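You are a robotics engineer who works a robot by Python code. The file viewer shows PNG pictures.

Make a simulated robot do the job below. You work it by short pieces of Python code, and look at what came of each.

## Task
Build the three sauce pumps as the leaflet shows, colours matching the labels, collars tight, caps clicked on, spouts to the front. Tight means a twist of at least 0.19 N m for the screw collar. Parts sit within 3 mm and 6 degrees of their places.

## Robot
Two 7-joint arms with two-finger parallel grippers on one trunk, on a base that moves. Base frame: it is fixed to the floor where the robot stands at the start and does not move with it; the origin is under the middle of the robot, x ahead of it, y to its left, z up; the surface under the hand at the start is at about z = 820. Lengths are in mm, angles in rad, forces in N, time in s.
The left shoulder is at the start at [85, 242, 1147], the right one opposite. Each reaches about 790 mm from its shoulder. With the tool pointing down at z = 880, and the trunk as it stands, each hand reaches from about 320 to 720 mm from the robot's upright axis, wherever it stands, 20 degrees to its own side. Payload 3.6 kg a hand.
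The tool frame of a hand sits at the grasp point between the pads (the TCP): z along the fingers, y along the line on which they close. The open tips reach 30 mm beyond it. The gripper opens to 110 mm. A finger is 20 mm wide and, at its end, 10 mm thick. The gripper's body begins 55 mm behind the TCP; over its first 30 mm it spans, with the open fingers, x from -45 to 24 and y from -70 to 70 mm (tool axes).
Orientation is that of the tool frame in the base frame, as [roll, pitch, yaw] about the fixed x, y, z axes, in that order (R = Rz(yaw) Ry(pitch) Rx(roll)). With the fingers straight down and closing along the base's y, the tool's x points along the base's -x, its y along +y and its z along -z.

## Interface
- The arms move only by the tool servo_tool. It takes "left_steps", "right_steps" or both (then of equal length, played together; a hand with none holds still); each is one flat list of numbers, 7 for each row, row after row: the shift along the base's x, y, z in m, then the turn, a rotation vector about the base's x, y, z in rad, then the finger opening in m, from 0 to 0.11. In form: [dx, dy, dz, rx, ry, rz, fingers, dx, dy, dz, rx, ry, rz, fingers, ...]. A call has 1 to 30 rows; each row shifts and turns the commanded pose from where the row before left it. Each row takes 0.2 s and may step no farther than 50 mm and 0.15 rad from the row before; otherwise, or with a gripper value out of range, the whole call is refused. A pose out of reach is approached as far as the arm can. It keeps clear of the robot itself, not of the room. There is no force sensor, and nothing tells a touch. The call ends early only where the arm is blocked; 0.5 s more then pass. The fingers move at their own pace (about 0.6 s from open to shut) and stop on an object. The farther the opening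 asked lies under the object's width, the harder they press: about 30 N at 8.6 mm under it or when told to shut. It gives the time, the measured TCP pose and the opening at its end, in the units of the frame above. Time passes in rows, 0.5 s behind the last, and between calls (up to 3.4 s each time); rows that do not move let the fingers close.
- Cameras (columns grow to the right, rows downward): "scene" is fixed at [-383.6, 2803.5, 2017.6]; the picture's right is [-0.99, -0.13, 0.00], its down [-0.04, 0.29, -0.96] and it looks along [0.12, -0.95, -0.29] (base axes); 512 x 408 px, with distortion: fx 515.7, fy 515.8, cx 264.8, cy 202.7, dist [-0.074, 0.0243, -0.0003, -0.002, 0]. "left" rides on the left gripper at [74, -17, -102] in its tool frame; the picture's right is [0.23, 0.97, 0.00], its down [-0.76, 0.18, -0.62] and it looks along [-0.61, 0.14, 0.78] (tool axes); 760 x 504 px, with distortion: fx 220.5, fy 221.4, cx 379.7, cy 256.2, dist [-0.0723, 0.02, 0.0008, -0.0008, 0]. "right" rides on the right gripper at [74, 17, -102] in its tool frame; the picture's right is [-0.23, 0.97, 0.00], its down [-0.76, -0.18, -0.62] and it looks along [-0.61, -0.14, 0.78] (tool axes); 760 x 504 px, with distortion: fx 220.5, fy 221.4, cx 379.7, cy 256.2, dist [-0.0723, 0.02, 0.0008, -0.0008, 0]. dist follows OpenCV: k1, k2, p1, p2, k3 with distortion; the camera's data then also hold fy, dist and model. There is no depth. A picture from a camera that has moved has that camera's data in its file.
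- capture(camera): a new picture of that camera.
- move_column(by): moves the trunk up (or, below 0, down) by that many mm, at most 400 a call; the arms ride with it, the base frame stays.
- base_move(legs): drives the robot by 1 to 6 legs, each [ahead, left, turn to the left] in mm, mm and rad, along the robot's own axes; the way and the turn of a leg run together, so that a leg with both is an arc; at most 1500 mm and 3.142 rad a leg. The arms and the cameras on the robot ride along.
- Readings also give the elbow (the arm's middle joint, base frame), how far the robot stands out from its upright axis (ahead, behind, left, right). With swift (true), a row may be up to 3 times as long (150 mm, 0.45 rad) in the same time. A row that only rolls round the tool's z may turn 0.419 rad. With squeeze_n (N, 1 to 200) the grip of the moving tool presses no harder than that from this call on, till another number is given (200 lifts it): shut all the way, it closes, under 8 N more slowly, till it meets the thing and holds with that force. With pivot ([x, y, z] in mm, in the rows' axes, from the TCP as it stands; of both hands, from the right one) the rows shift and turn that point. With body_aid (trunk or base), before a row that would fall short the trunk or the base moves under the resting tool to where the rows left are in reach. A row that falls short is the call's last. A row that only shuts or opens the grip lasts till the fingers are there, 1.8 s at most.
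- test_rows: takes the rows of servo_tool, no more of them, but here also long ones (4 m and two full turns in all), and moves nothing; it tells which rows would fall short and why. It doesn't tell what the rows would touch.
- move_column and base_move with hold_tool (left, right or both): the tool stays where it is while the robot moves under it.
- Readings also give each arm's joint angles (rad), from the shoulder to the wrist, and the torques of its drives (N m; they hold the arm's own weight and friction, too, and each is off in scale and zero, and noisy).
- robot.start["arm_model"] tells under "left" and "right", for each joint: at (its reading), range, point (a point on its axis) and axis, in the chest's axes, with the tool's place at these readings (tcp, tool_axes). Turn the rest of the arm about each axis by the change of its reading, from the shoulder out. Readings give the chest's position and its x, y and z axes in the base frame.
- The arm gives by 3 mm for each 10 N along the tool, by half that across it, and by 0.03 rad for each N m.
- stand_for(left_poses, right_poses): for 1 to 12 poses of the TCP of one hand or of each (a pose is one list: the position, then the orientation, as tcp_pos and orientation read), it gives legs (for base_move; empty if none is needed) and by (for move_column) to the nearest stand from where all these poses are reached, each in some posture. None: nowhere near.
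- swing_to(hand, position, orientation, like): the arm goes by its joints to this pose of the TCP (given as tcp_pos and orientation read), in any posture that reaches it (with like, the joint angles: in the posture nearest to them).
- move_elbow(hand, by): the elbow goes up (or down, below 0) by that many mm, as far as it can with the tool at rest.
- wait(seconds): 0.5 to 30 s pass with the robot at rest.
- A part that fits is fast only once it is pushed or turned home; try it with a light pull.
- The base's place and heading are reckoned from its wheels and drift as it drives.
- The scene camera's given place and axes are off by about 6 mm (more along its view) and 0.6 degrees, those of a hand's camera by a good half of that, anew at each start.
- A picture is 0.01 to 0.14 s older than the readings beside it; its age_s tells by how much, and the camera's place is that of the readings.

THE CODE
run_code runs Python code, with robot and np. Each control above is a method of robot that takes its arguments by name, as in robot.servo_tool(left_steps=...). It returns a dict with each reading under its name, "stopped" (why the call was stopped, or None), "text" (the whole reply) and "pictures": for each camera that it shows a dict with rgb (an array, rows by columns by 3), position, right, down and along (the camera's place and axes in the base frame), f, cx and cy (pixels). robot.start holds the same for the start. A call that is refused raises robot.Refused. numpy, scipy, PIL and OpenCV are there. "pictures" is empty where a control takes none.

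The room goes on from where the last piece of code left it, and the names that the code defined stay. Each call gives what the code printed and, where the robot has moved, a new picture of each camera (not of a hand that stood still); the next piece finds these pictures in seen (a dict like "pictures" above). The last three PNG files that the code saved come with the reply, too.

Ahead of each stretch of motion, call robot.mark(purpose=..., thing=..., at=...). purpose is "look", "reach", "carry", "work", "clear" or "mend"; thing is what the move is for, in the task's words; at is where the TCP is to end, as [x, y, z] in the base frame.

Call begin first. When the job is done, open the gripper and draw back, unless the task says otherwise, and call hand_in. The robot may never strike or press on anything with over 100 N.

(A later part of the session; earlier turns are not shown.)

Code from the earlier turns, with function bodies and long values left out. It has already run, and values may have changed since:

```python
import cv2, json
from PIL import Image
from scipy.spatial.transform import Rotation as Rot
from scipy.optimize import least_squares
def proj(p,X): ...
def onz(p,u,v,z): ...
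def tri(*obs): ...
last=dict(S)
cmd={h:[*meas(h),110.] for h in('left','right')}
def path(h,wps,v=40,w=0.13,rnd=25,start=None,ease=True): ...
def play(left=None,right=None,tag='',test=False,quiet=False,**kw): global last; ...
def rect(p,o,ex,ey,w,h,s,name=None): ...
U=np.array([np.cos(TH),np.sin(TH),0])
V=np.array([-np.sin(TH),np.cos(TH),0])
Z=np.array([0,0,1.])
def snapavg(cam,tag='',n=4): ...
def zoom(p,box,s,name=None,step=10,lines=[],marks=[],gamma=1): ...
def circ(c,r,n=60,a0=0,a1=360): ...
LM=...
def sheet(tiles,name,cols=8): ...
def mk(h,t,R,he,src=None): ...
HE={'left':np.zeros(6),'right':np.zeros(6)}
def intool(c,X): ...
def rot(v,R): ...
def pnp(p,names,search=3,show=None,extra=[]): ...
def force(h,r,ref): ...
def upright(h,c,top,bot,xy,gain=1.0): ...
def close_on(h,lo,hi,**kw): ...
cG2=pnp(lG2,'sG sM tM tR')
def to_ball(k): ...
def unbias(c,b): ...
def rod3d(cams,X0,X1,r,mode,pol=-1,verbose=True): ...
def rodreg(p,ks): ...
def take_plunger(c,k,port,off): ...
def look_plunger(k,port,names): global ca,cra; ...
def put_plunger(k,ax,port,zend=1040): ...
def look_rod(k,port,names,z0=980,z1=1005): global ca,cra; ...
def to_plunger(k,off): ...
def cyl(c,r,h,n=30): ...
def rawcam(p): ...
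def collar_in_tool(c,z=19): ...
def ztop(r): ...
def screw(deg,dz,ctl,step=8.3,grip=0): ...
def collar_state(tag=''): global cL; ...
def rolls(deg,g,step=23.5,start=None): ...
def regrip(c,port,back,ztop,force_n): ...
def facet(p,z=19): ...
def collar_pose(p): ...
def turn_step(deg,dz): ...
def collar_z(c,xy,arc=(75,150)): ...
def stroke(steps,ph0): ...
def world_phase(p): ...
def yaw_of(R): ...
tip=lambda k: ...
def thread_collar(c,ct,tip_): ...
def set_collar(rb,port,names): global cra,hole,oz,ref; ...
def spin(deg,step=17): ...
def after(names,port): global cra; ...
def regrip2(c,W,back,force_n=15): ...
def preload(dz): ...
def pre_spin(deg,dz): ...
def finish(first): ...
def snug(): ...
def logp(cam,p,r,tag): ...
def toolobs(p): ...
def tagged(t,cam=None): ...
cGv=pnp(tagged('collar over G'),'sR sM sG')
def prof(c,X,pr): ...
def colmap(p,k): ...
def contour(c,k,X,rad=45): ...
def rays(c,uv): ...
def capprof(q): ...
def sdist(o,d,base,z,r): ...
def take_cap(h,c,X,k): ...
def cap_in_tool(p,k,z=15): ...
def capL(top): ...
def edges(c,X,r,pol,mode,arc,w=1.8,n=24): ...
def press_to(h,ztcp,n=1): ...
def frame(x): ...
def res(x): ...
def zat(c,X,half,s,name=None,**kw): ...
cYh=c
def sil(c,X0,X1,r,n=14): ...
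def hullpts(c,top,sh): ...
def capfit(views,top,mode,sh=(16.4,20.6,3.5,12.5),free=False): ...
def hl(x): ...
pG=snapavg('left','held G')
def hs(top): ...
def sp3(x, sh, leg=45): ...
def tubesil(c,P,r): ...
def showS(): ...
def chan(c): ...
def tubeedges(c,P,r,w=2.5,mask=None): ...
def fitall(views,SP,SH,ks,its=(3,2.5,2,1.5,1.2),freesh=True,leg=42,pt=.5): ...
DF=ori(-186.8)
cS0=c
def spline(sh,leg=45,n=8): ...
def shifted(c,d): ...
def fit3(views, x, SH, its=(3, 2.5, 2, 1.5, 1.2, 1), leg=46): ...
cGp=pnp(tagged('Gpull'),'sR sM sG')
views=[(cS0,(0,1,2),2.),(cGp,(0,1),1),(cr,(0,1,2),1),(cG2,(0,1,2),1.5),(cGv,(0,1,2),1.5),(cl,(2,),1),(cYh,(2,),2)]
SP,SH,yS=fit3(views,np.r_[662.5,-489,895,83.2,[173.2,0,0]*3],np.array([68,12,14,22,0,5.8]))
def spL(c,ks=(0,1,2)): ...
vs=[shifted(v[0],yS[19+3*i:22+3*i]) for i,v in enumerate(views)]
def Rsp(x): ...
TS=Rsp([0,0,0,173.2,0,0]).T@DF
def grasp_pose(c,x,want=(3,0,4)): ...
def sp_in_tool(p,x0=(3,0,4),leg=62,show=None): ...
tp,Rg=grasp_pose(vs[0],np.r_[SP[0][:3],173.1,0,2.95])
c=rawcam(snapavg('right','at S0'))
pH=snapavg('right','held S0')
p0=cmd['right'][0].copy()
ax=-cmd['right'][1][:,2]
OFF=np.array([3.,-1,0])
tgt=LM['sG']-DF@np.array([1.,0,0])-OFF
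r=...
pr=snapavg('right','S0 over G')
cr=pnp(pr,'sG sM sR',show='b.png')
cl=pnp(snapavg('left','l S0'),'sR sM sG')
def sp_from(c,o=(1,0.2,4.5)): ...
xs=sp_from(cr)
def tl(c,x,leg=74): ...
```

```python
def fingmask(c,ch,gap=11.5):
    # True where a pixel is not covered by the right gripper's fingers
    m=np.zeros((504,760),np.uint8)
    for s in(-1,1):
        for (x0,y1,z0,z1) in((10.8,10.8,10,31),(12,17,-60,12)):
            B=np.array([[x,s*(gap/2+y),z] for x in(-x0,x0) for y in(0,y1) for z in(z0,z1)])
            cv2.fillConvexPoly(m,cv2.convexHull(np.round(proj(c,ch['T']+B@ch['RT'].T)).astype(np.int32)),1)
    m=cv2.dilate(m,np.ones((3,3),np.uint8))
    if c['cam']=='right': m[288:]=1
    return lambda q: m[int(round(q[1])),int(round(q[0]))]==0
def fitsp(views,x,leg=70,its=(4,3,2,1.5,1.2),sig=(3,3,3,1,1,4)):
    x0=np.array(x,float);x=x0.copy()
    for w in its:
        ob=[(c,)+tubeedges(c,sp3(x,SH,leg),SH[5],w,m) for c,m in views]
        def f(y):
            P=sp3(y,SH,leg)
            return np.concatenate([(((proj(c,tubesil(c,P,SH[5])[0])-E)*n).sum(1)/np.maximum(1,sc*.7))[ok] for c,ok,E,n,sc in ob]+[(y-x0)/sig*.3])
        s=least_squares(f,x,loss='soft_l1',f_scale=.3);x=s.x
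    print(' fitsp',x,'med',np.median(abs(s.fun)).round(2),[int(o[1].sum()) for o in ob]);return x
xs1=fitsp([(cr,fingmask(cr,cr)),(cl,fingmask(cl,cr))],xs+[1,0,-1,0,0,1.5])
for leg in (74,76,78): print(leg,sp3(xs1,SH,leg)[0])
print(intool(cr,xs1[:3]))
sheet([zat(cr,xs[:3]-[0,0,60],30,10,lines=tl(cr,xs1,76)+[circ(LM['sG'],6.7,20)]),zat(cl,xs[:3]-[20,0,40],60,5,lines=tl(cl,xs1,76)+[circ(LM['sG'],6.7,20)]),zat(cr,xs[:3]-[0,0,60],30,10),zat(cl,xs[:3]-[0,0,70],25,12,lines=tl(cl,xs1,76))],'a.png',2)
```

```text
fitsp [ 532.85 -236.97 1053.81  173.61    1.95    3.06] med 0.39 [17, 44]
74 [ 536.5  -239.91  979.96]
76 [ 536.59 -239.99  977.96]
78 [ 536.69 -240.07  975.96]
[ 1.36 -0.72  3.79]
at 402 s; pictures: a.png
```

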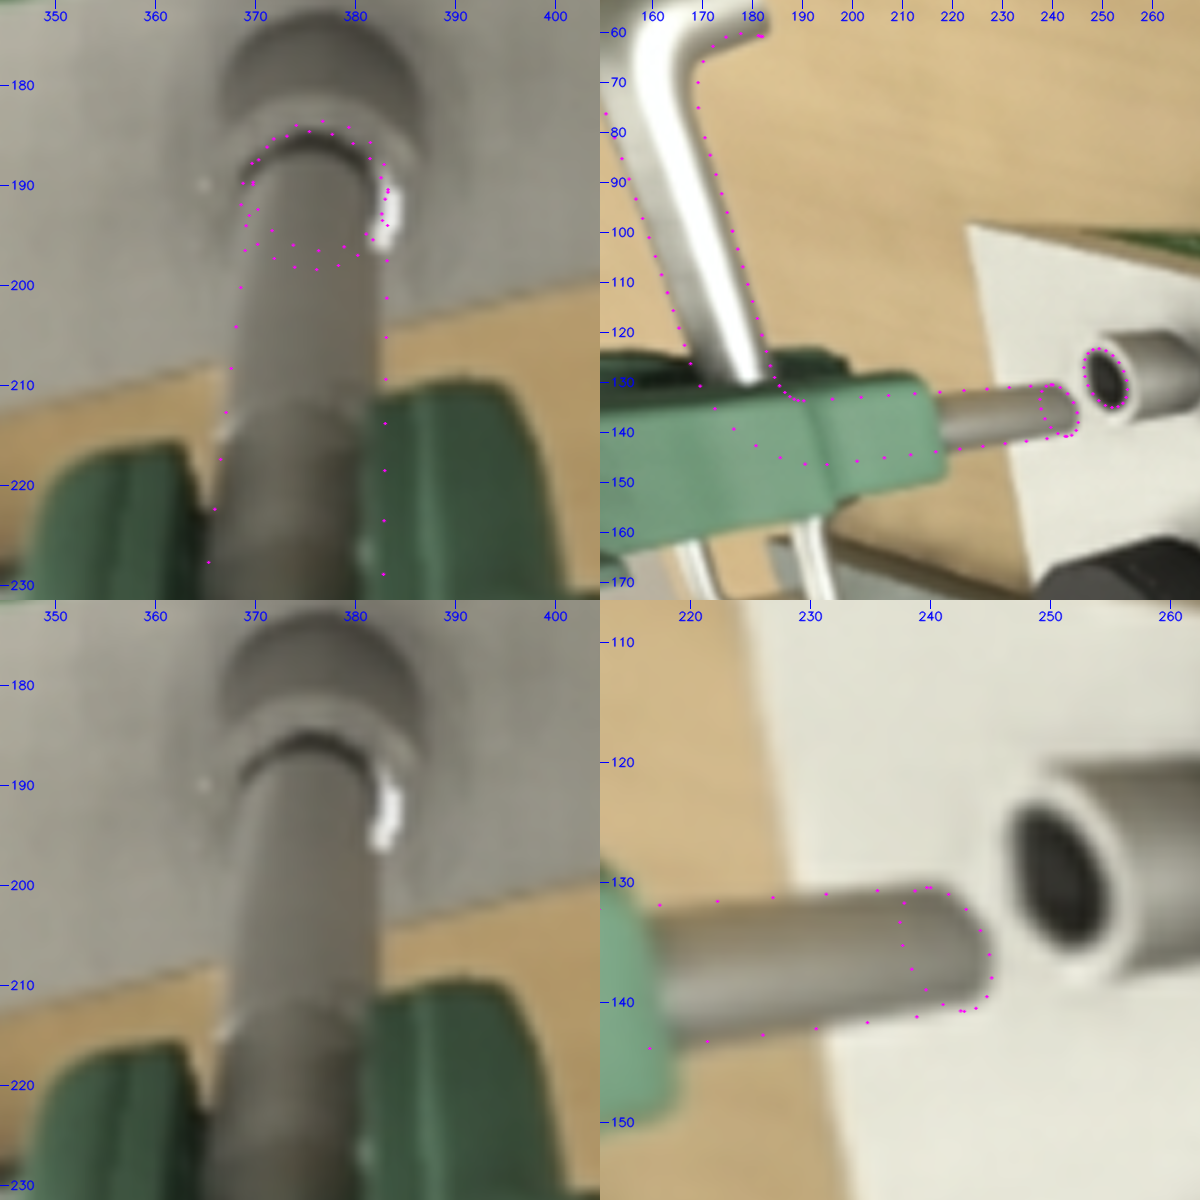

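```python
Xt,e=tri((cr,375.1,192.5),(cl,241.4,135.6));print(Xt,e,intool(cr,Xt),'vs socket',Xt-LM['sG'])
xs2=fitsp([(cr,fingmask(cr,cr)),(cl,fingmask(cl,cr))],xs+[1,0,0,0,0,2],sig=(3,.3,3,.1,.05,4))
print(intool(cr,xs2[:3]),[intool(cr,sp3(xs2,SH,l)[0]) for l in(74,76)])
sheet([zat(cr,xs[:3]-[0,0,60],30,10,lines=tl(cr,xs2,75)),zat(cl,xs[:3]-[20,0,40],60,5,lines=tl(cl,xs2,75)+[circ(LM['sG'],6.7,20)]),zat(rawcam(pH),SP[0][:3]-[0,0,30],30,10,lines=spL(shifted(rawcam(pH),yS[19:22]),(0,))),zat(cl,xs[:3]-[0,0,70],25,12,lines=tl(cl,xs2,75))],'a.png',2)
```

```text
[ 535.97 -238.24  979.58] [0.3, 0.3] [ 4.2   0.08 78.04] vs socket [ 5.6  -1.48 15.45]
 fitsp [ 532.67 -237.84 1053.77  172.31    0.17    2.76] med 0.36 [15, 43]
[1.28 0.17 3.82] [array([ 4.44,  0.35, 77.76]), array([ 4.52,  0.36, 79.75])]
at 402 s; pictures: a.png
```

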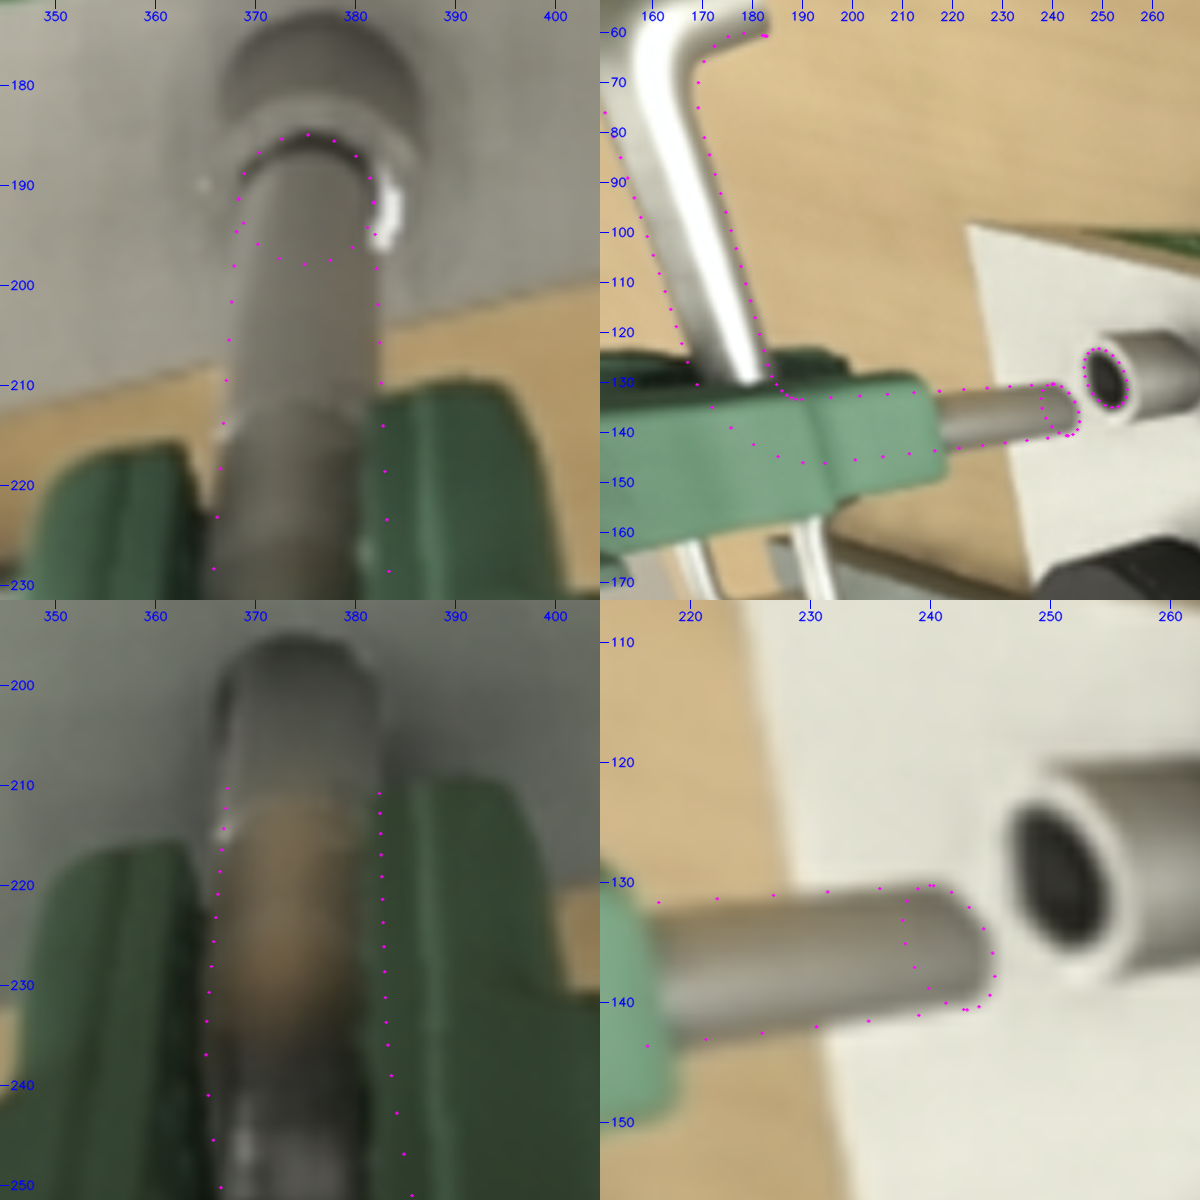

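```python
TIP=intool(cr,Xt);TOP=intool(cr,[533.4,-237.9,1053.8])
tp,Ru=upright('right',cr,cr['T']+cr['RT']@TOP,Xt,LM['sG'])
Ru=rot([0,0,.4],Ru);tp[2]-=10
robot.mark(purpose='carry',thing='spout',at=[529,-237,1020])
r=play(right=path('right',[(tp,Ru,0)],v=7),quiet=True)
def look(tag,s_,lm='sG sM sR'):
    global cr,cl,pr
    pr=snapavg('right',tag);cr=pnp(pr,lm);cl=pnp(snapavg('left','l '+tag),lm)
    Xt=cr['T']+cr['RT']@TIP;Xo=cr['T']+cr['RT']@TOP;print('tip-socket',Xt-LM[s_],'lean',np.degrees((Xo-Xt)[:2]/74),'yaw',yaw_of(cr['RT']))
    L_=lambda c: sil(c,Xt,Xo,5.8,20)+[circ(Xt,5.8,16),circ(LM[s_],6.7,20)]
    sheet([zat(cr,Xt+[0,0,10],30,10,lines=L_(cr)),zat(cl,Xt+[0,0,10],30,10,lines=L_(cl)),zat(cr,Xt+[0,0,10],30,10),zat(cl,Xt+[0,0,10],30,10)],'a.png',2)
    return Xt,Xo
Xt,Xo=look('S0 near','sG')
```

```text
upright: turn [ 0.26  1.98 -0.  ] shift [-2.9   1.12  0.  ]
 pnp right T [ 528.34 -236.6  1048.58] T-cmd [ 4.87 -2.08  1.58] rot-cmd [-0.01 -0.37 -0.19] n 3 res [0.6 0.3 0.6]
 pnp left T [ 561.05  -16.54 1108.76] T-cmd [ 1.05 -1.54 -1.24] rot-cmd [-0.18 -0.14  0.11] n 3 res [1.1 0.4 0.8]
tip-socket [-0.06 -0.07  6.33] lean [-0.07 -0.09] yaw 173.40940189926175
at 403 s; pictures: scene, right, a.png
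```

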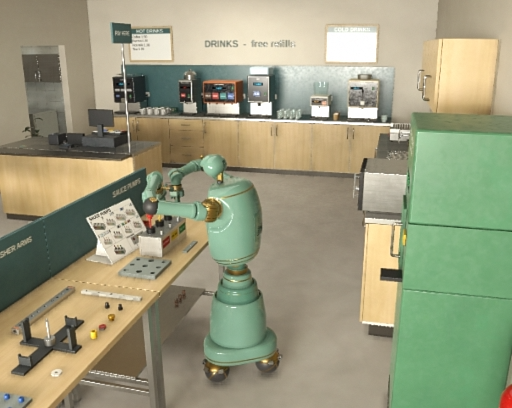

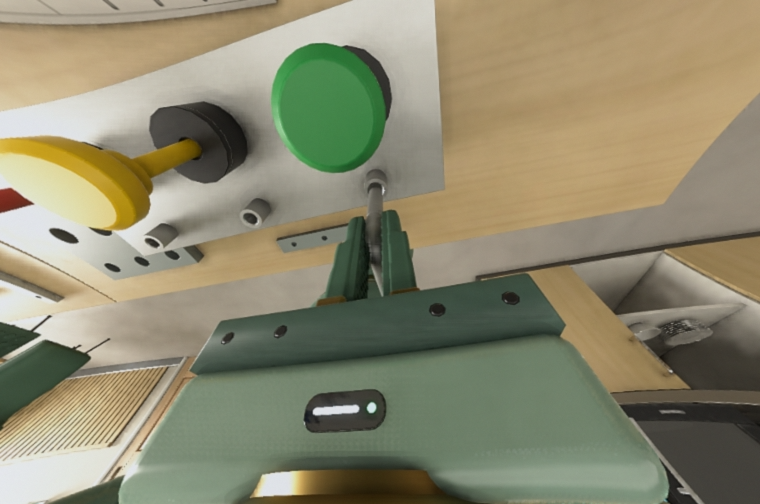

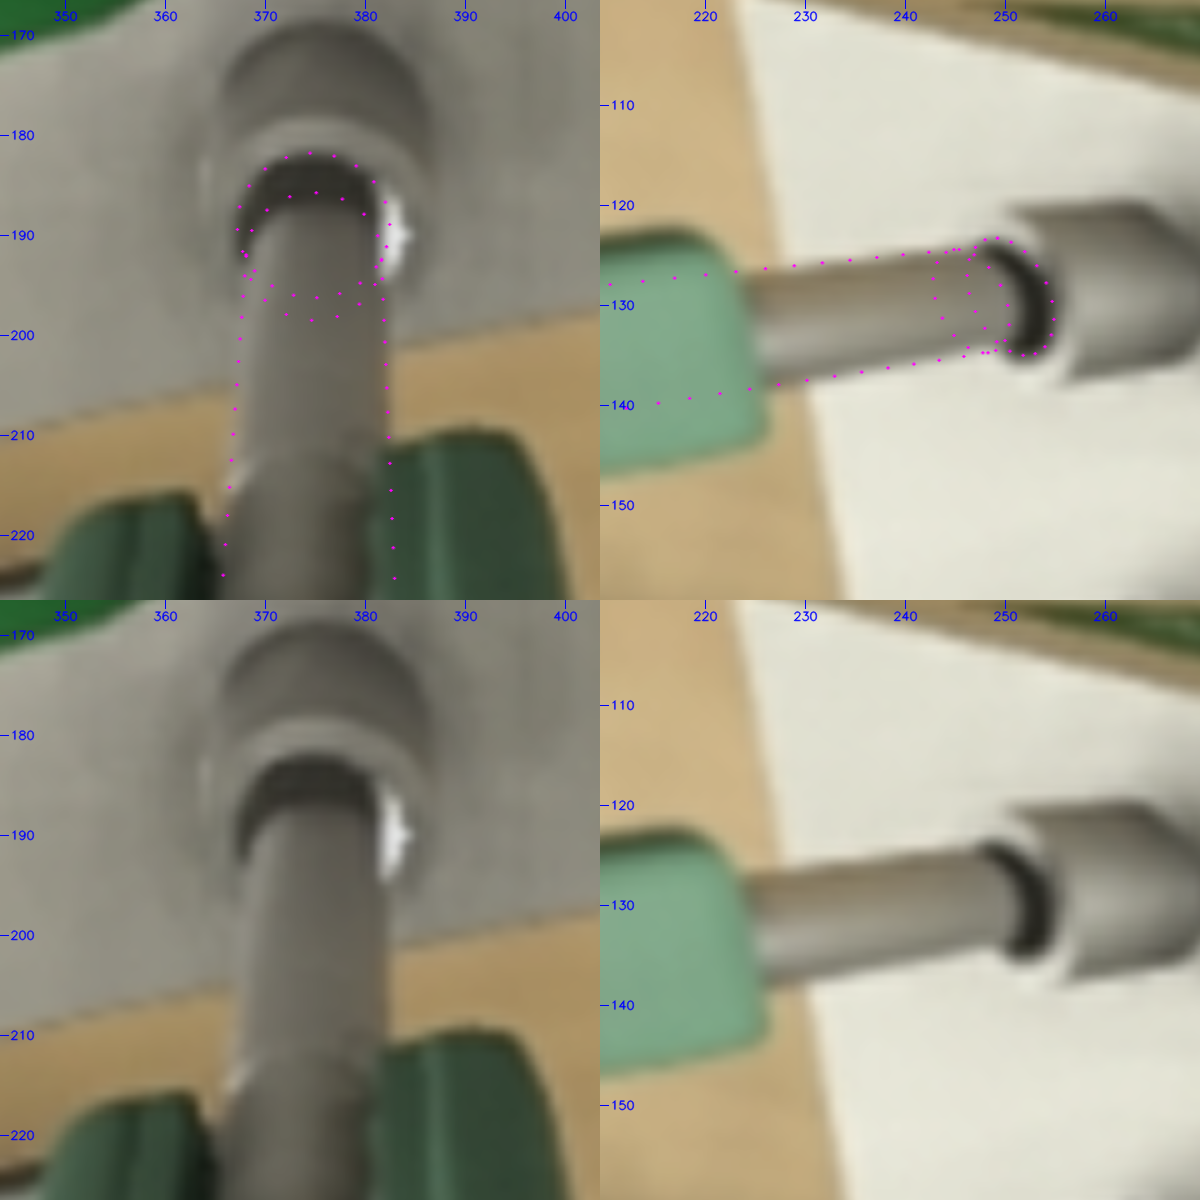

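```python
ref=last;oz=rawcam(pr)['T'][2]-cmd['right'][0][2];Z0=rawcam(pr)['T'][2]-(Xt[2]-LM['sG'][2]);print('TCP z at rim',Z0,oz)
robot.mark(purpose='work',thing='spout',at=[528,-237,Z0-24])
z,F=press_to('right',Z0-10,3)
if z<Z0-8 and F>-8: z,F=press_to('right',Z0-22,2)
Xt,Xo=look('S0 in','sG','sM sR')
```

```text
TCP z at rim 1042.6621113895499 1.9947278050767636
 aim 1032.7 at 1031.6 xy [ 528.89 -235.58] F [-0.53  4.06  0.71] gap 11.1
 aim 1020.7 at 1020.7 xy [ 528.78 -234.62] F [-1.05  4.93 -5.46] gap 11.1
 pnp right T [ 528.59 -235.35 1020.19] T-cmd [ 5.11 -0.83  1.52] rot-cmd [-0.22 -0.65 -0.21] n 2 res [0.6 0.2]
 pnp left T [ 561.11  -16.74 1108.93] T-cmd [ 1.11 -1.74 -1.07] rot-cmd [-0.21 -0.15  0.21] n 2 res [0.9 0.3]
tip-socket [  0.56   0.89 -22.05] lean [-0.34  0.13] yaw 173.38223746566948
at 405 s; pictures: scene, right, a.png
```

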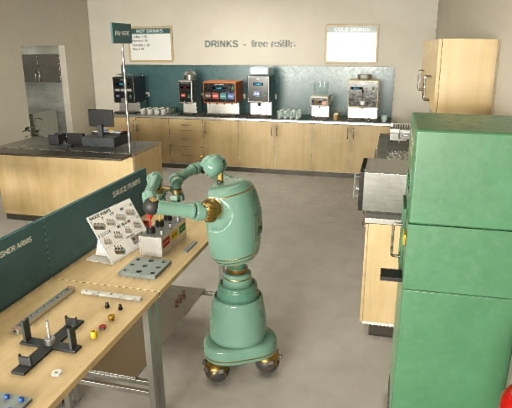

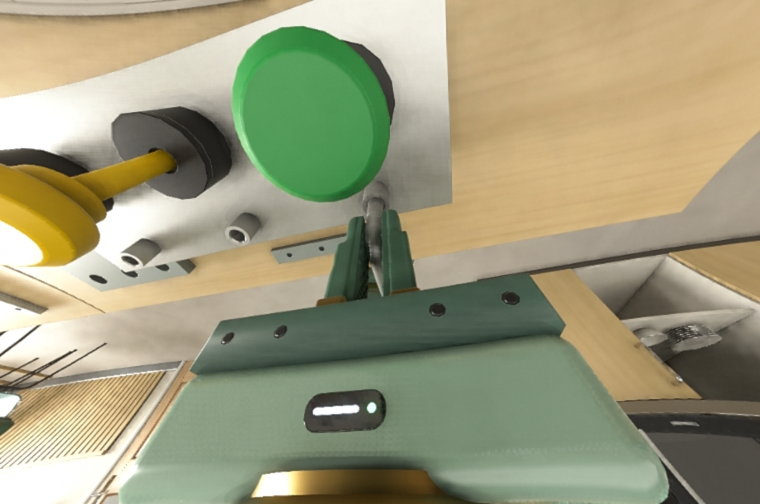

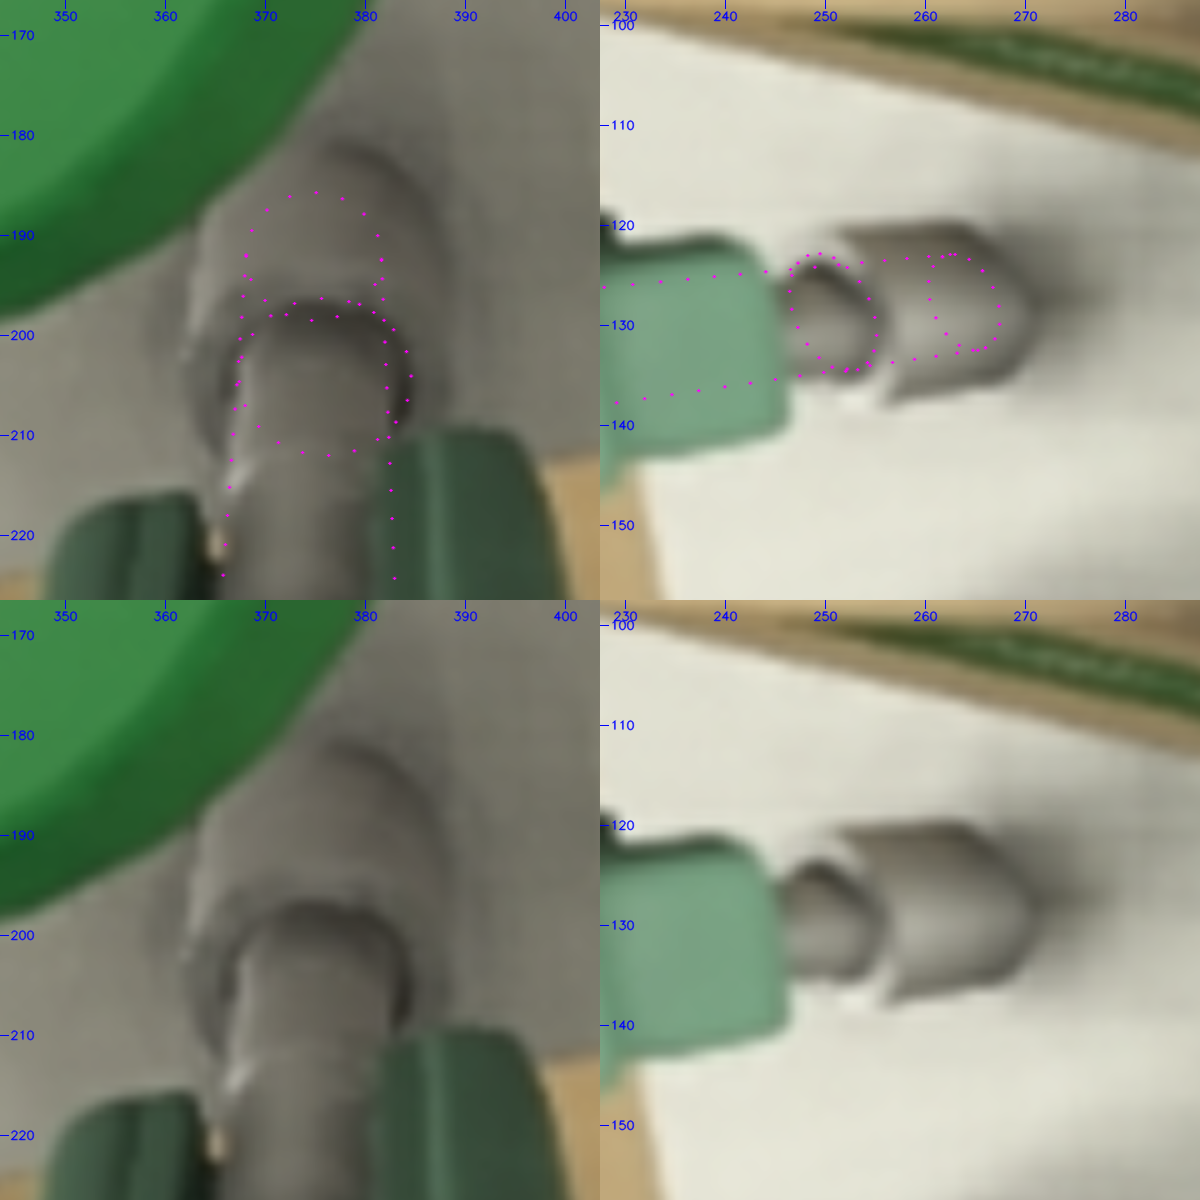

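```python
r=play(right=[(cmd['right'][0]+[-0.2,-0.7,-4],cmd['right'][1],0),(cmd['right'][0]+[-0.2,-0.7,-8],cmd['right'][1],0)],quiet=True)
c=rawcam(snapavg('right'));print('aim',cmd['right'][0][2]+oz,'at',c['T'],force('right',r,ref)[:3])
Xt,Xo=look('S0 in2','sG','sM sR')
```

```text
aim 1012.6621113895499 at [ 526.55 -235.29 1020.33] [ -3.02   2.74 -23.07]
 pnp right T [ 527.02 -235.68 1019.89] T-cmd [ 3.74 -0.46  9.22] rot-cmd [-0.03 -0.76 -0.25] n 2 res [0.3 0.3]
 pnp left T [ 560.03  -16.6  1108.8 ] T-cmd [ 0.03 -1.6  -1.2 ] rot-cmd [-0.21 -0.21  0.19] n 2 res [0.3 0.7]
tip-socket [ -0.85   0.82 -22.35] lean [-0.46 -0.07] yaw 173.35114003782516
at 405 s; pictures: scene, a.png
```

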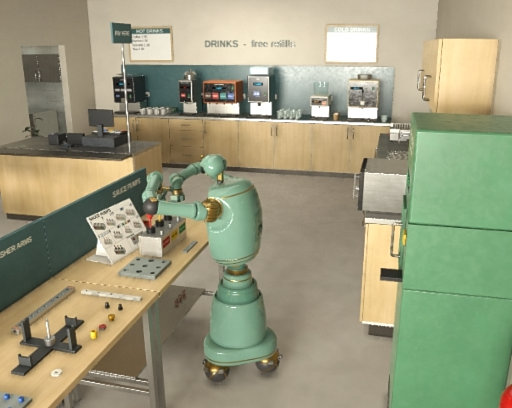

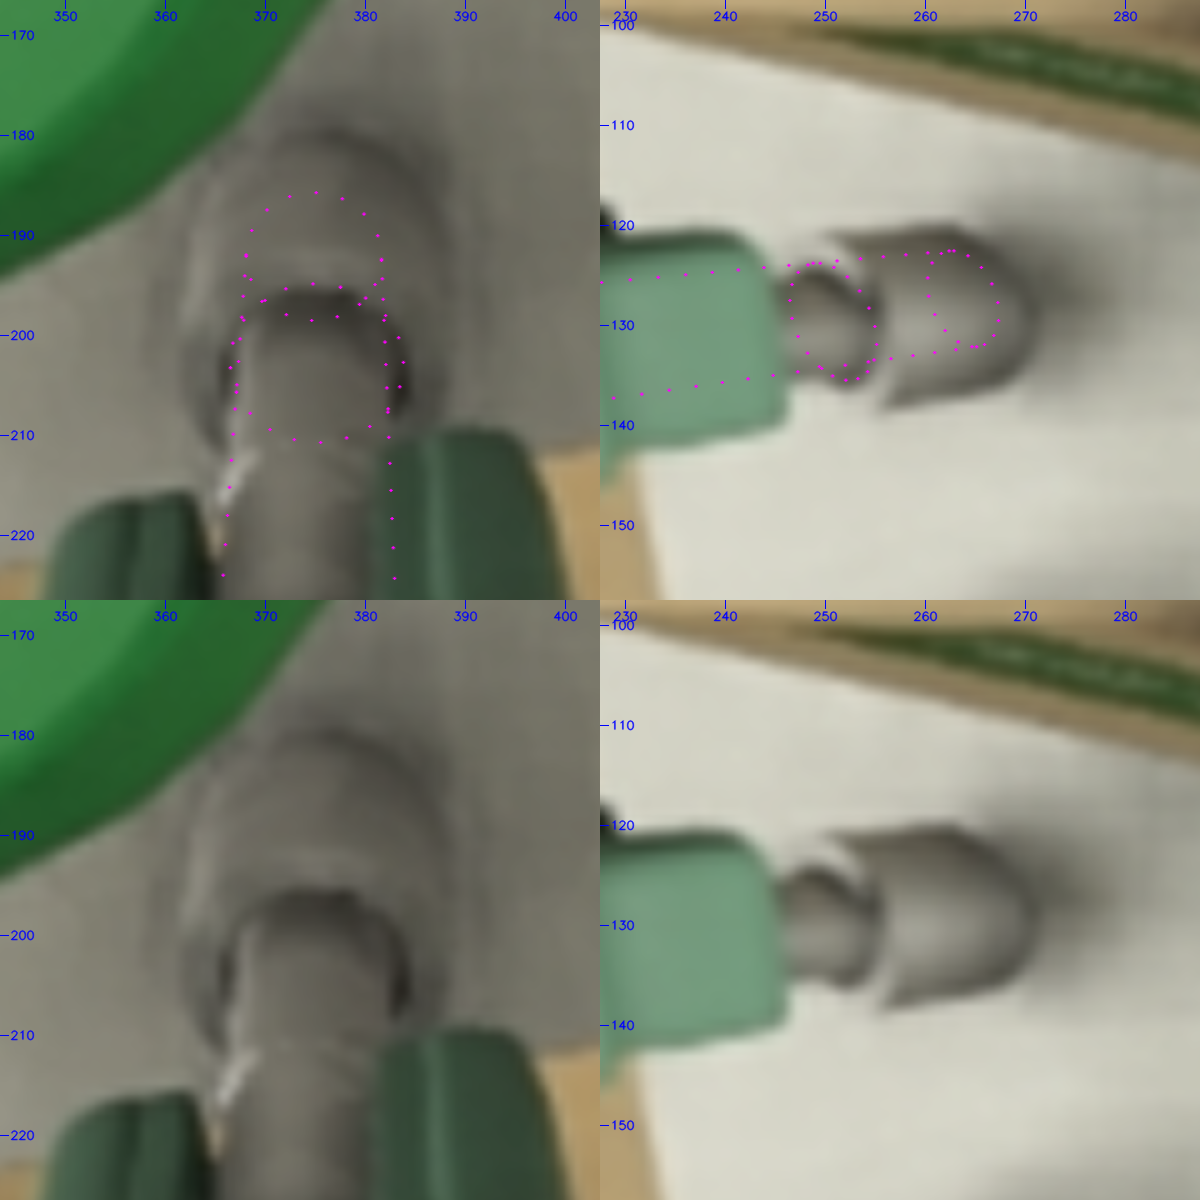

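```python
cH=rawcam(pG);cH2=rawcam(tagged('above G'))
# leaflet plane from triangulated corners
A=np.array([802,222,820.]);B=np.array([910,159,1092.])
ez=(B-A)/np.linalg.norm(B-A);ex=np.cross(ez,Z);ex/=np.linalg.norm(ex);print(ez,ex)
ims=[rect(c_,A+ez*95+ex*150,-ex,-ez,150,95,8) for c_ in (cH,cH2)] if ex[1]<0 else None
ims=[im[:,::-1] for im in ims]
sheet(ims,'a.png',1)
```

```text
[ 0.36 -0.21  0.91] [-0.5  -0.86  0.  ]
at 405 s; pictures: a.png
```

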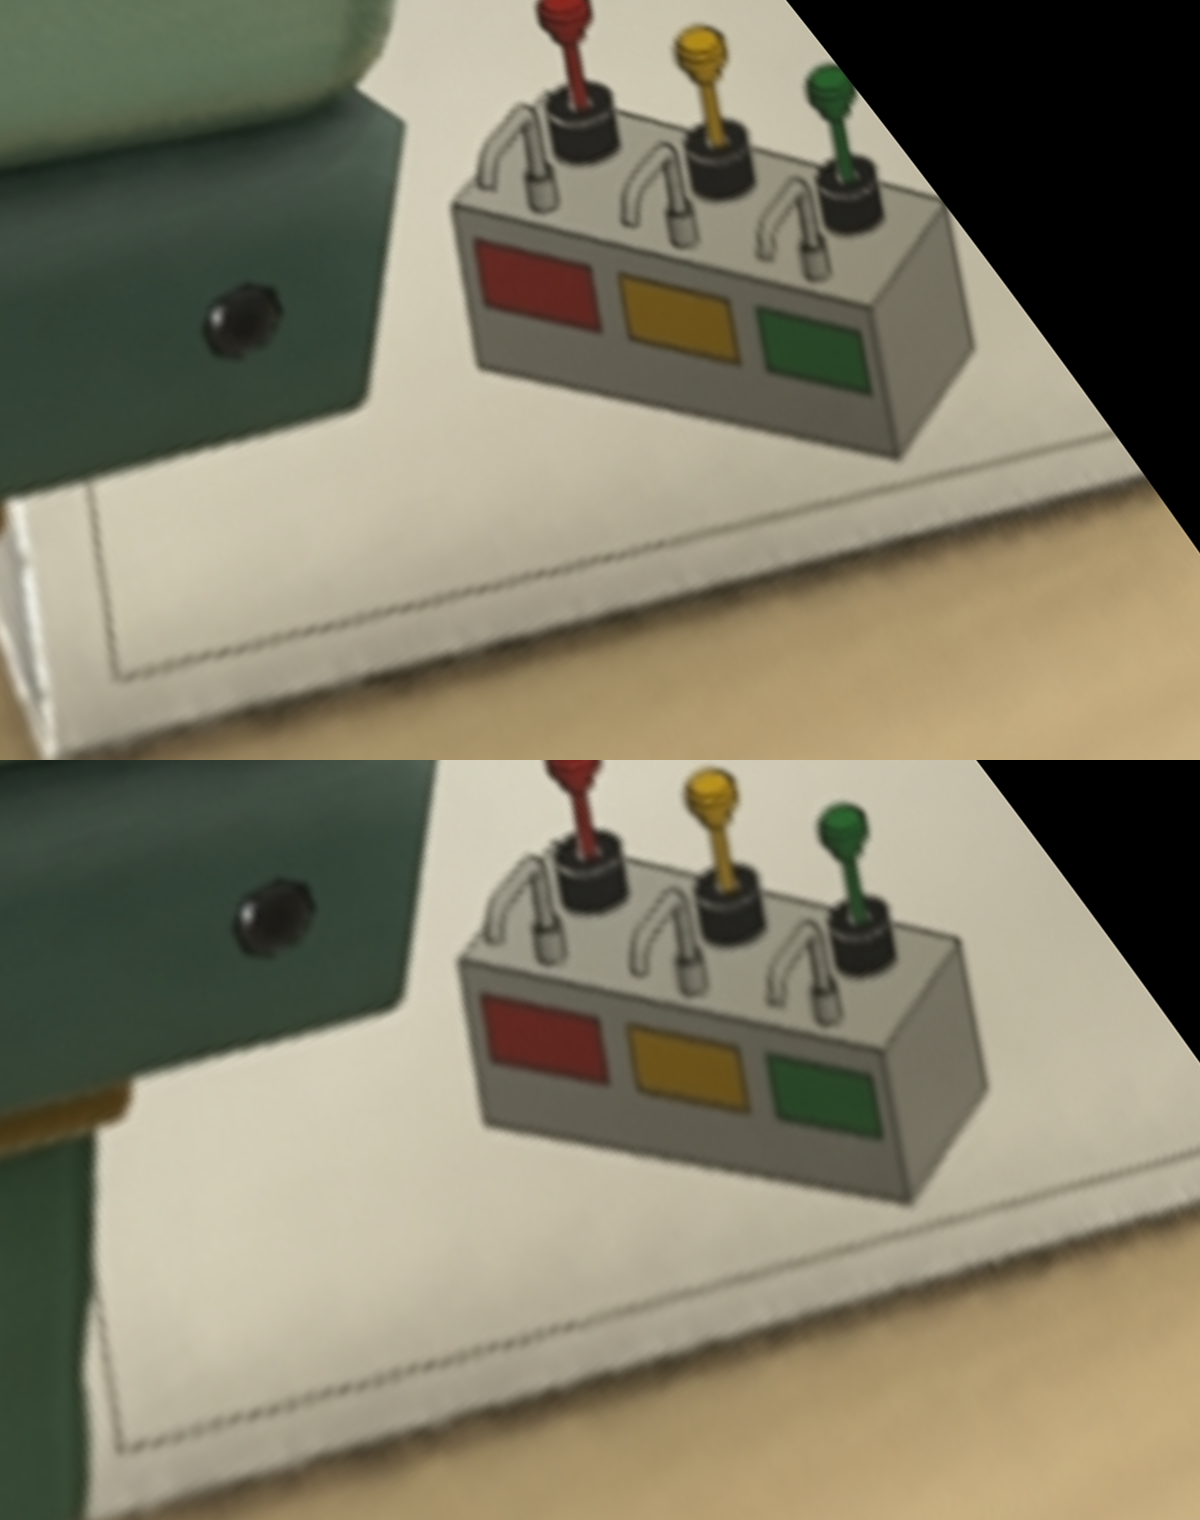

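```python
cq=pnp(tagged('Gpull'),'sR sM sG');cq2=pnp(tagged('OB0'),'sR sM sG')
for nm,uv in dict(FR=(331,41),BR=(320,191),FL=(665,151)).items():
    X=onz(cq,*uv,938.4);print(nm,X,X@U,X@V)
for nm,uv in dict(FR=(223,98),FL=(511,174)).items():
    X=onz(cq2,*uv,938.4);print(nm,X,X@U,X@V)
print([(k,round(LM[k]@U,1),round(LM[k]@V,1)) for k in('sR','sM','sG','pR','pM','pG')])
ez=np.array([0.37,-0.045,0.93]);ez/=np.linalg.norm(ez)
best=None
D1=rect(cH2,A+np.array([0.36,-0.21,0.91])*105+np.array([-.5,-.86,0])*130,np.array([.5,.86,0]),-np.array([0.36,-0.21,0.91]),80,75,15)[:,::-1].copy()
im=D1.copy()
for x in range(0,1200,100): cv2.line(im,(x,0),(x,10),(0,0,255));cv2.putText(im,str(x),(x+2,22),0,.45,(0,0,255))
for y in range(0,1125,100): cv2.line(im,(0,y),(10,y),(0,0,255));cv2.putText(im,str(y),(12,y+5),0,.45,(0,0,255))
Image.fromarray(im).save('a.png')
```

```text
pnp left T [ 600.55 -244.4  1099.26] T-cmd [ 0.57 -2.05 -2.6 ] rot-cmd [-0.34  0.04 -0.25] n 3 res [0.7 0.6 0.6]
 pnp left T [ 560.66  -16.47 1108.91] T-cmd [ 0.66 -1.47 -1.09] rot-cmd [-0.19 -0.17  0.13] n 3 res [0.5 0.6 0.8]
FR [ 498.5  -298.63  938.4 ] 530.3535700967528 -237.50264460081678
BR [ 642.05 -314.86  938.4 ] 674.814307685348 -236.62293639227656
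FL [544.55  79.11 938.4 ] 531.351975235051 143.0316669638282
FR [ 498.62 -299.52  938.4 ] 530.5811379587436 -238.37682020499273
FL [545.32  79.17 938.4 ] 532.1111651092185 143.18582652815553
[('sR', np.float64(555.8), np.float64(77.6)), ('sM', np.float64(555.3), np.float64(-47.3)), ('sG', np.float64(554.7), np.float64(-172.3)), ('pR', np.float64(625.7), np.float64(77.3)), ('pM', np.float64(625.4), np.float64(-47.8)), ('pG', np.float64(624.7), np.float64(-172.7))]
at 405 s; pictures: a.png
```

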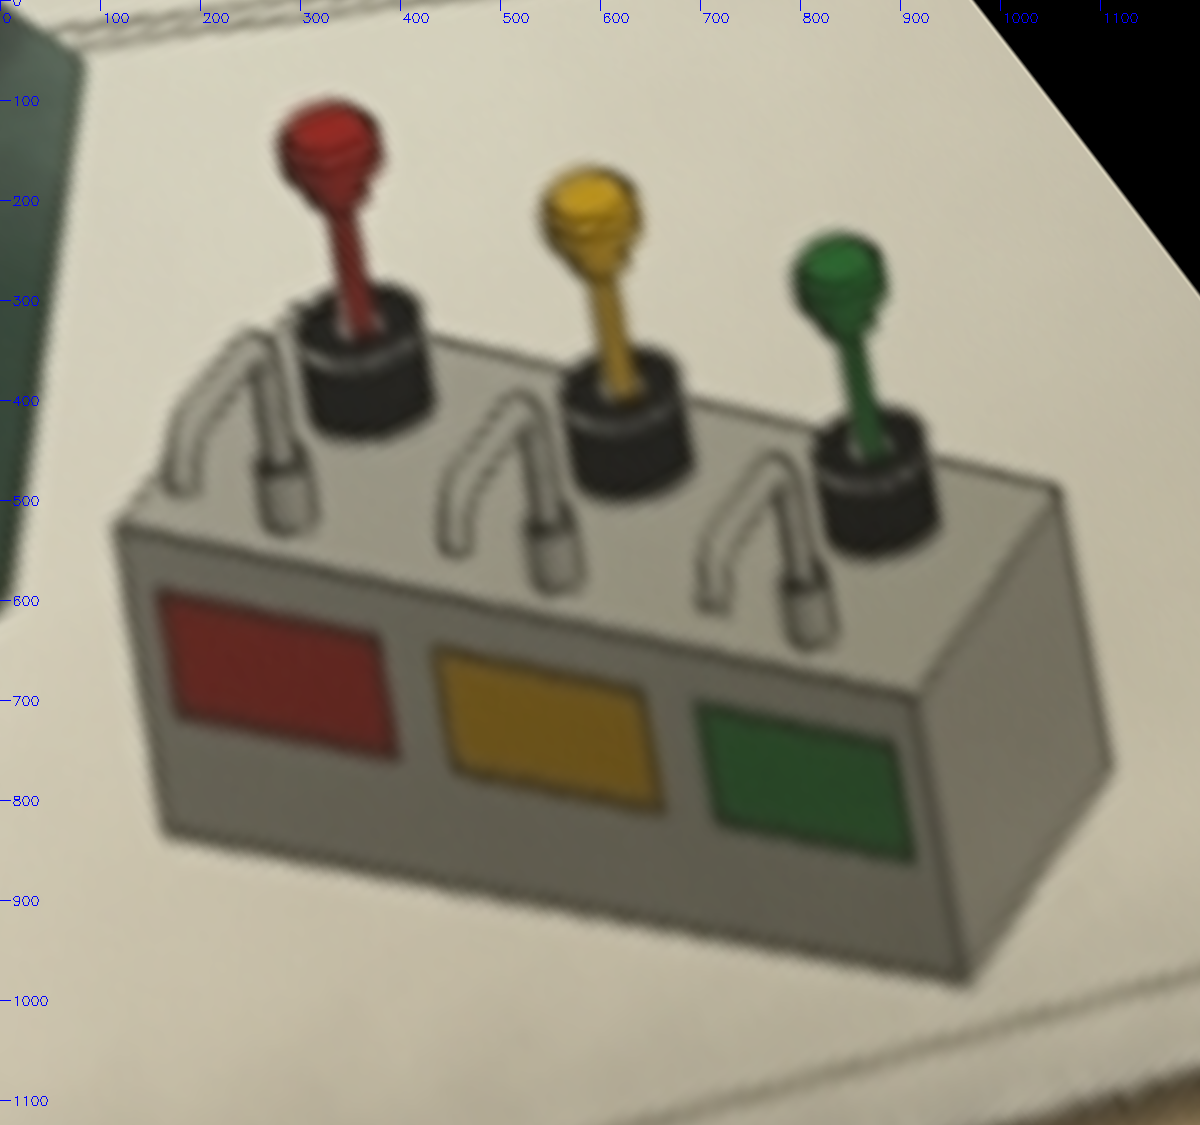

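```python
def uvz(u,v,z): return U*u+V*v+Z*z
Hp=np.array([uvz(531.3,143,938.4),uvz(531.3,143,820),uvz(530.4,-238,938.4),uvz(530.4,-238,820),uvz(675,-238,938.4),uvz(675,-238,820),uvz(676,143,938.4)])
Hq=np.array([[115,526],[166,835],[916,697],[969,986],[1057,487],[1114,769],[296,303.]])
m=Hp.mean(0)
def Pj(y,X):
    X=(np.atleast_2d(X)-m)/100;w=1+X@y[8:11];return np.c_[(X@y[0:3]+y[3])/w,(X@y[4:7]+y[7])/w]
y0=np.r_[np.linalg.lstsq(np.c_[(Hp-m)/100,np.ones(7)],Hq,rcond=None)[0].T.ravel(),0,0,0]
s=least_squares(lambda y:(Pj(y,Hp)-Hq).ravel(),y0);yD=s.x;print(np.round(s.fun,1),yD[8:])
im=D1.copy();Ls=[]
for k,pk in(('sR','pR'),('sM','pM'),('sG','pG')):
    Ls+=[circ(LM[k],10,16),circ(LM[k]*[1,1,0]+[0,0,938.4],10,16),sp3(np.r_[LM[k][:2],1016.1,173.2],SH,52),circ(np.r_[LM[pk][:2],1058.5],16.8,20),circ(np.r_[LM[pk][:2],977],26,24)]
for q in Pj(yD,np.vstack(Ls)): cv2.circle(im,(int(round(q[0])),int(round(q[1]))),2,(255,0,255),-1)
Image.fromarray(im[50:750,80:1000]).resize((1288,980)).save('a.png')
```

```text
[ 0.6 -1.6  0.1  0.9 -1.4  0.1  0.5  0.7  1.6  1.  -0.7 -1.7 -0.8  0.7] [ 0.02 -0.02  0.01]
at 405 s; pictures: a.png
```

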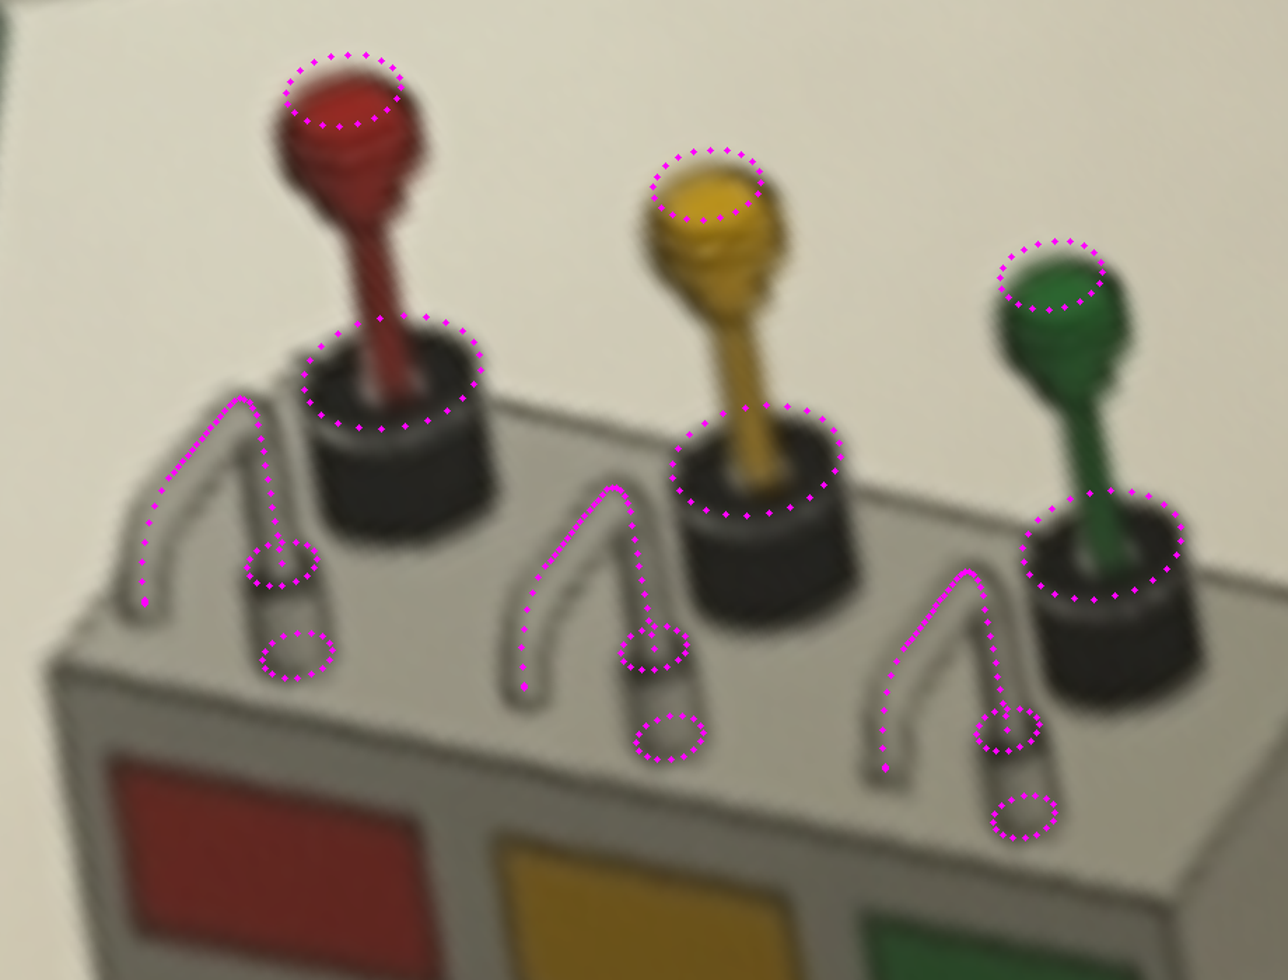

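```python
r=play(right=[(cmd['right'][0]+[1.0,-0.3,-5],cmd['right'][1],0)],quiet=True)
c=rawcam(snapavg('right'));print('aim',cmd['right'][0][2]+oz,'at',c['T'],force('right',r,ref)[:3])
Xt,Xo=look('S0 in3','sG','sM sR')
p0=cmd['right'][0].copy()
r=play(right=[(np.r_[p0[:2]+[-.5,0],1015-oz],cmd['right'][1],0),(np.r_[p0[:2]+[-1,0],1020-oz],cmd['right'][1],0),(np.r_[p0[:2]+[-1,0],1024-oz],cmd['right'][1],0)],quiet=True)
c=rawcam(snapavg('right'));print('pull aim',cmd['right'][0][2]+oz,'at',c['T'],force('right',r,ref)[:3])
Xt,Xo=look('S0 pull','sG','sM sR')
```

```text
aim 1007.6621113895499 at [ 526.68 -235.56 1017.81] [  2.24   4.18 -28.45]
 pnp right T [ 527.14 -235.73 1017.49] T-cmd [ 2.86 -0.22 11.82] rot-cmd [-0.07 -0.54 -0.25] n 2 res [0.1 0.5]
 pnp left T [ 559.29  -16.4  1109.15] T-cmd [-0.71 -1.4  -0.85] rot-cmd [-0.23 -0.3   0.17] n 2 res [0.5 0.4]
tip-socket [ -1.04   0.71 -24.76] lean [-0.23 -0.03] yaw 173.34797113926993
pull aim 1024.0 at [ 528.04 -236.2  1022.14] [-0.6   0.34  1.21]
 pnp right T [ 527.64 -236.77 1021.54] T-cmd [ 4.36 -1.26 -0.46] rot-cmd [ 0.06 -0.27 -0.14] n 2 res [0.6 0.8]
 pnp left T [ 560.96  -16.43 1109.69] T-cmd [ 0.96 -1.43 -0.31] rot-cmd [-0.23 -0.24  0.2 ] n 2 res [0.7 0.8]
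tip-socket [ -0.91  -0.15 -20.71] lean [ 0.04 -0.16] yaw 173.4643585120237
at 407 s; pictures: scene, a.png
```

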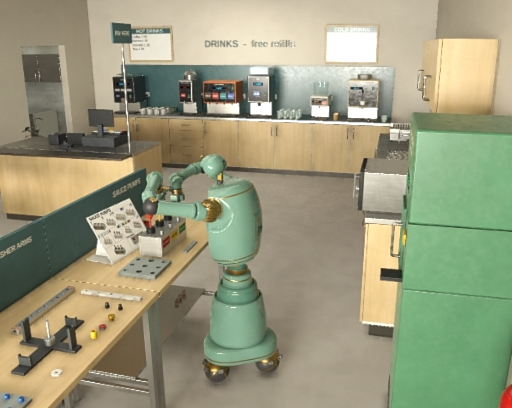

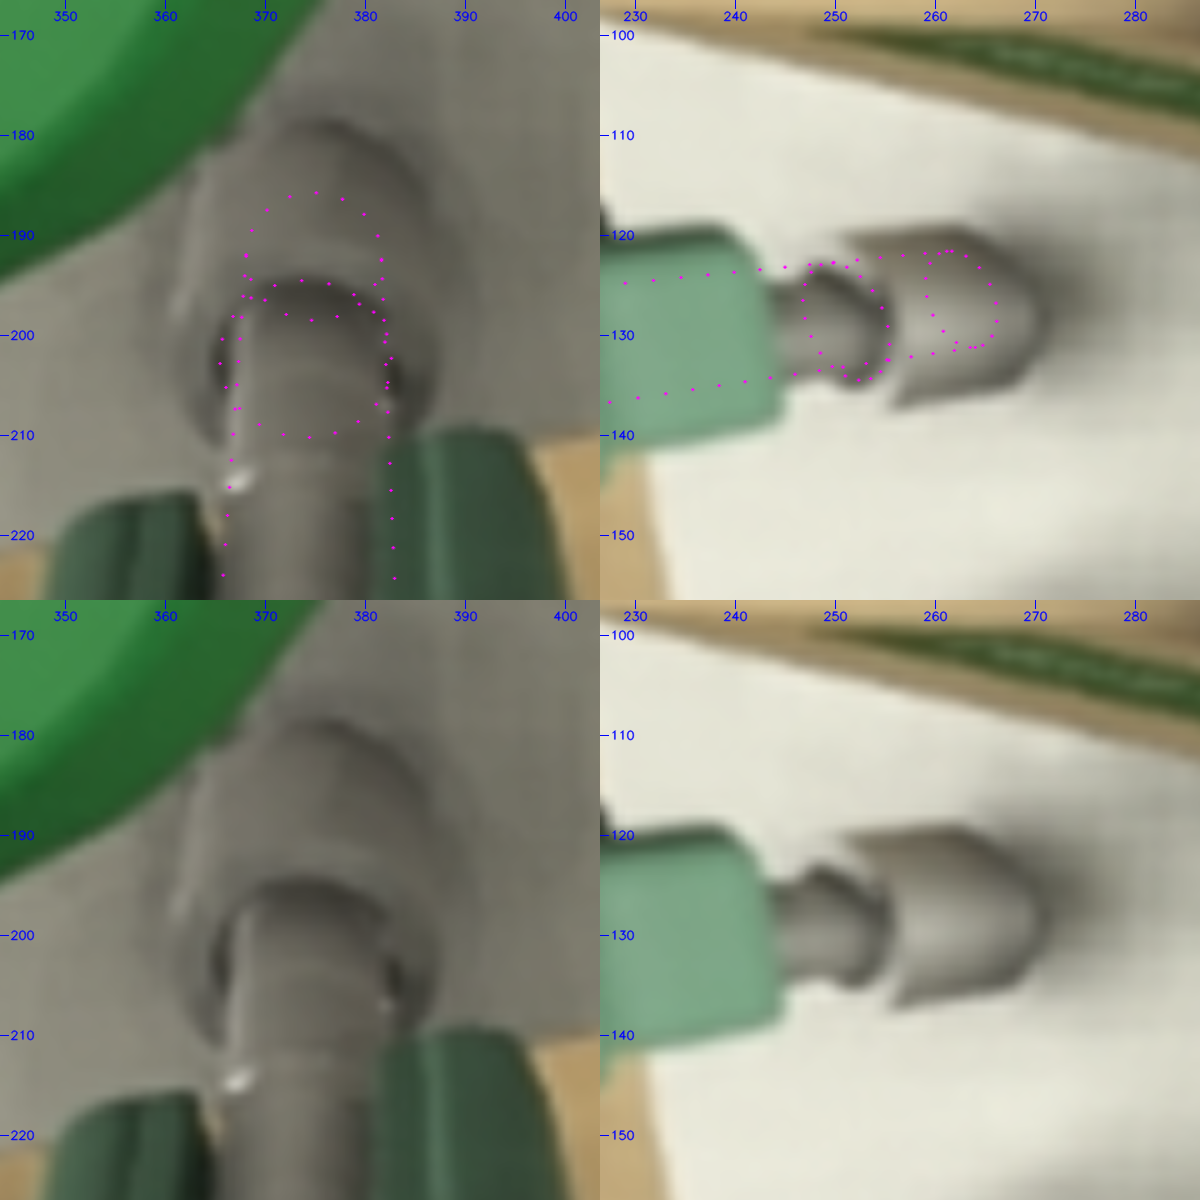

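```python
import io,contextlib
def quiet(f,*a,**k):
    with contextlib.redirect_stdout(io.StringIO()): return f(*a,**k)
tiles=[];t2=[]
for t in('S0 near','S0 in','S0 in2','S0 in3','S0 pull'):
    a=quiet(pnp,tagged(t),'sM sR');b=quiet(pnp,tagged('l '+t),'sM sR')
    x=sp_from(a,TOP);x[5]+=1.8
    x=quiet(fitsp,[(b,fingmask(b,a))],x,leg=45,sig=(.5,.1,3,.05,.05,1.))
    print(t,'T',a['T'],'O',x,'in tool',intool(a,x[:3]),'mid arm z',sp3(x,SH)[25][2].round(2),'rel',(sp3(x,SH)[25][2]-a['T'][2]).round(2))
    tiles.append(zoom(b,[160,50,280,150],3.3,step=20,lines=tl(b,x,50)))
    t2.append(zoom(a,[355,170,395,290],8,step=10))
sheet(tiles,'a.png',3);sheet(t2,'b.png',5)
```

```text
S0 near T [ 528.26 -236.04 1048.21] O [ 530.18 -236.37 1044.14  173.42   -0.05    0.58] in tool [2.06 0.11 4.01] mid arm z 1044.1 rel -4.11
S0 in T [ 528.59 -235.35 1020.19] O [ 530.36 -235.7  1016.49  173.38    0.12    1.19] in tool [1.89 0.13 3.66] mid arm z 1016.09 rel -4.1
S0 in2 T [ 527.02 -235.68 1019.89] O [ 528.65 -236.03 1015.56  173.35   -0.08    2.02] in tool [1.75 0.16 4.29] mid arm z 1014.66 rel -5.22
S0 in3 T [ 527.14 -235.73 1017.49] O [ 528.67 -236.08 1015.53  173.35   -0.02    2.33] in tool [1.61 0.17 1.92] mid arm z 1014.45 rel -3.04
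S0 pull T [ 527.64 -236.77 1021.54] O [ 529.3  -237.11 1019.8   173.47   -0.11    1.11] in tool [1.74 0.15 1.69] mid arm z 1019.44 rel -2.1
at 407 s; pictures: a.png, b.png
```

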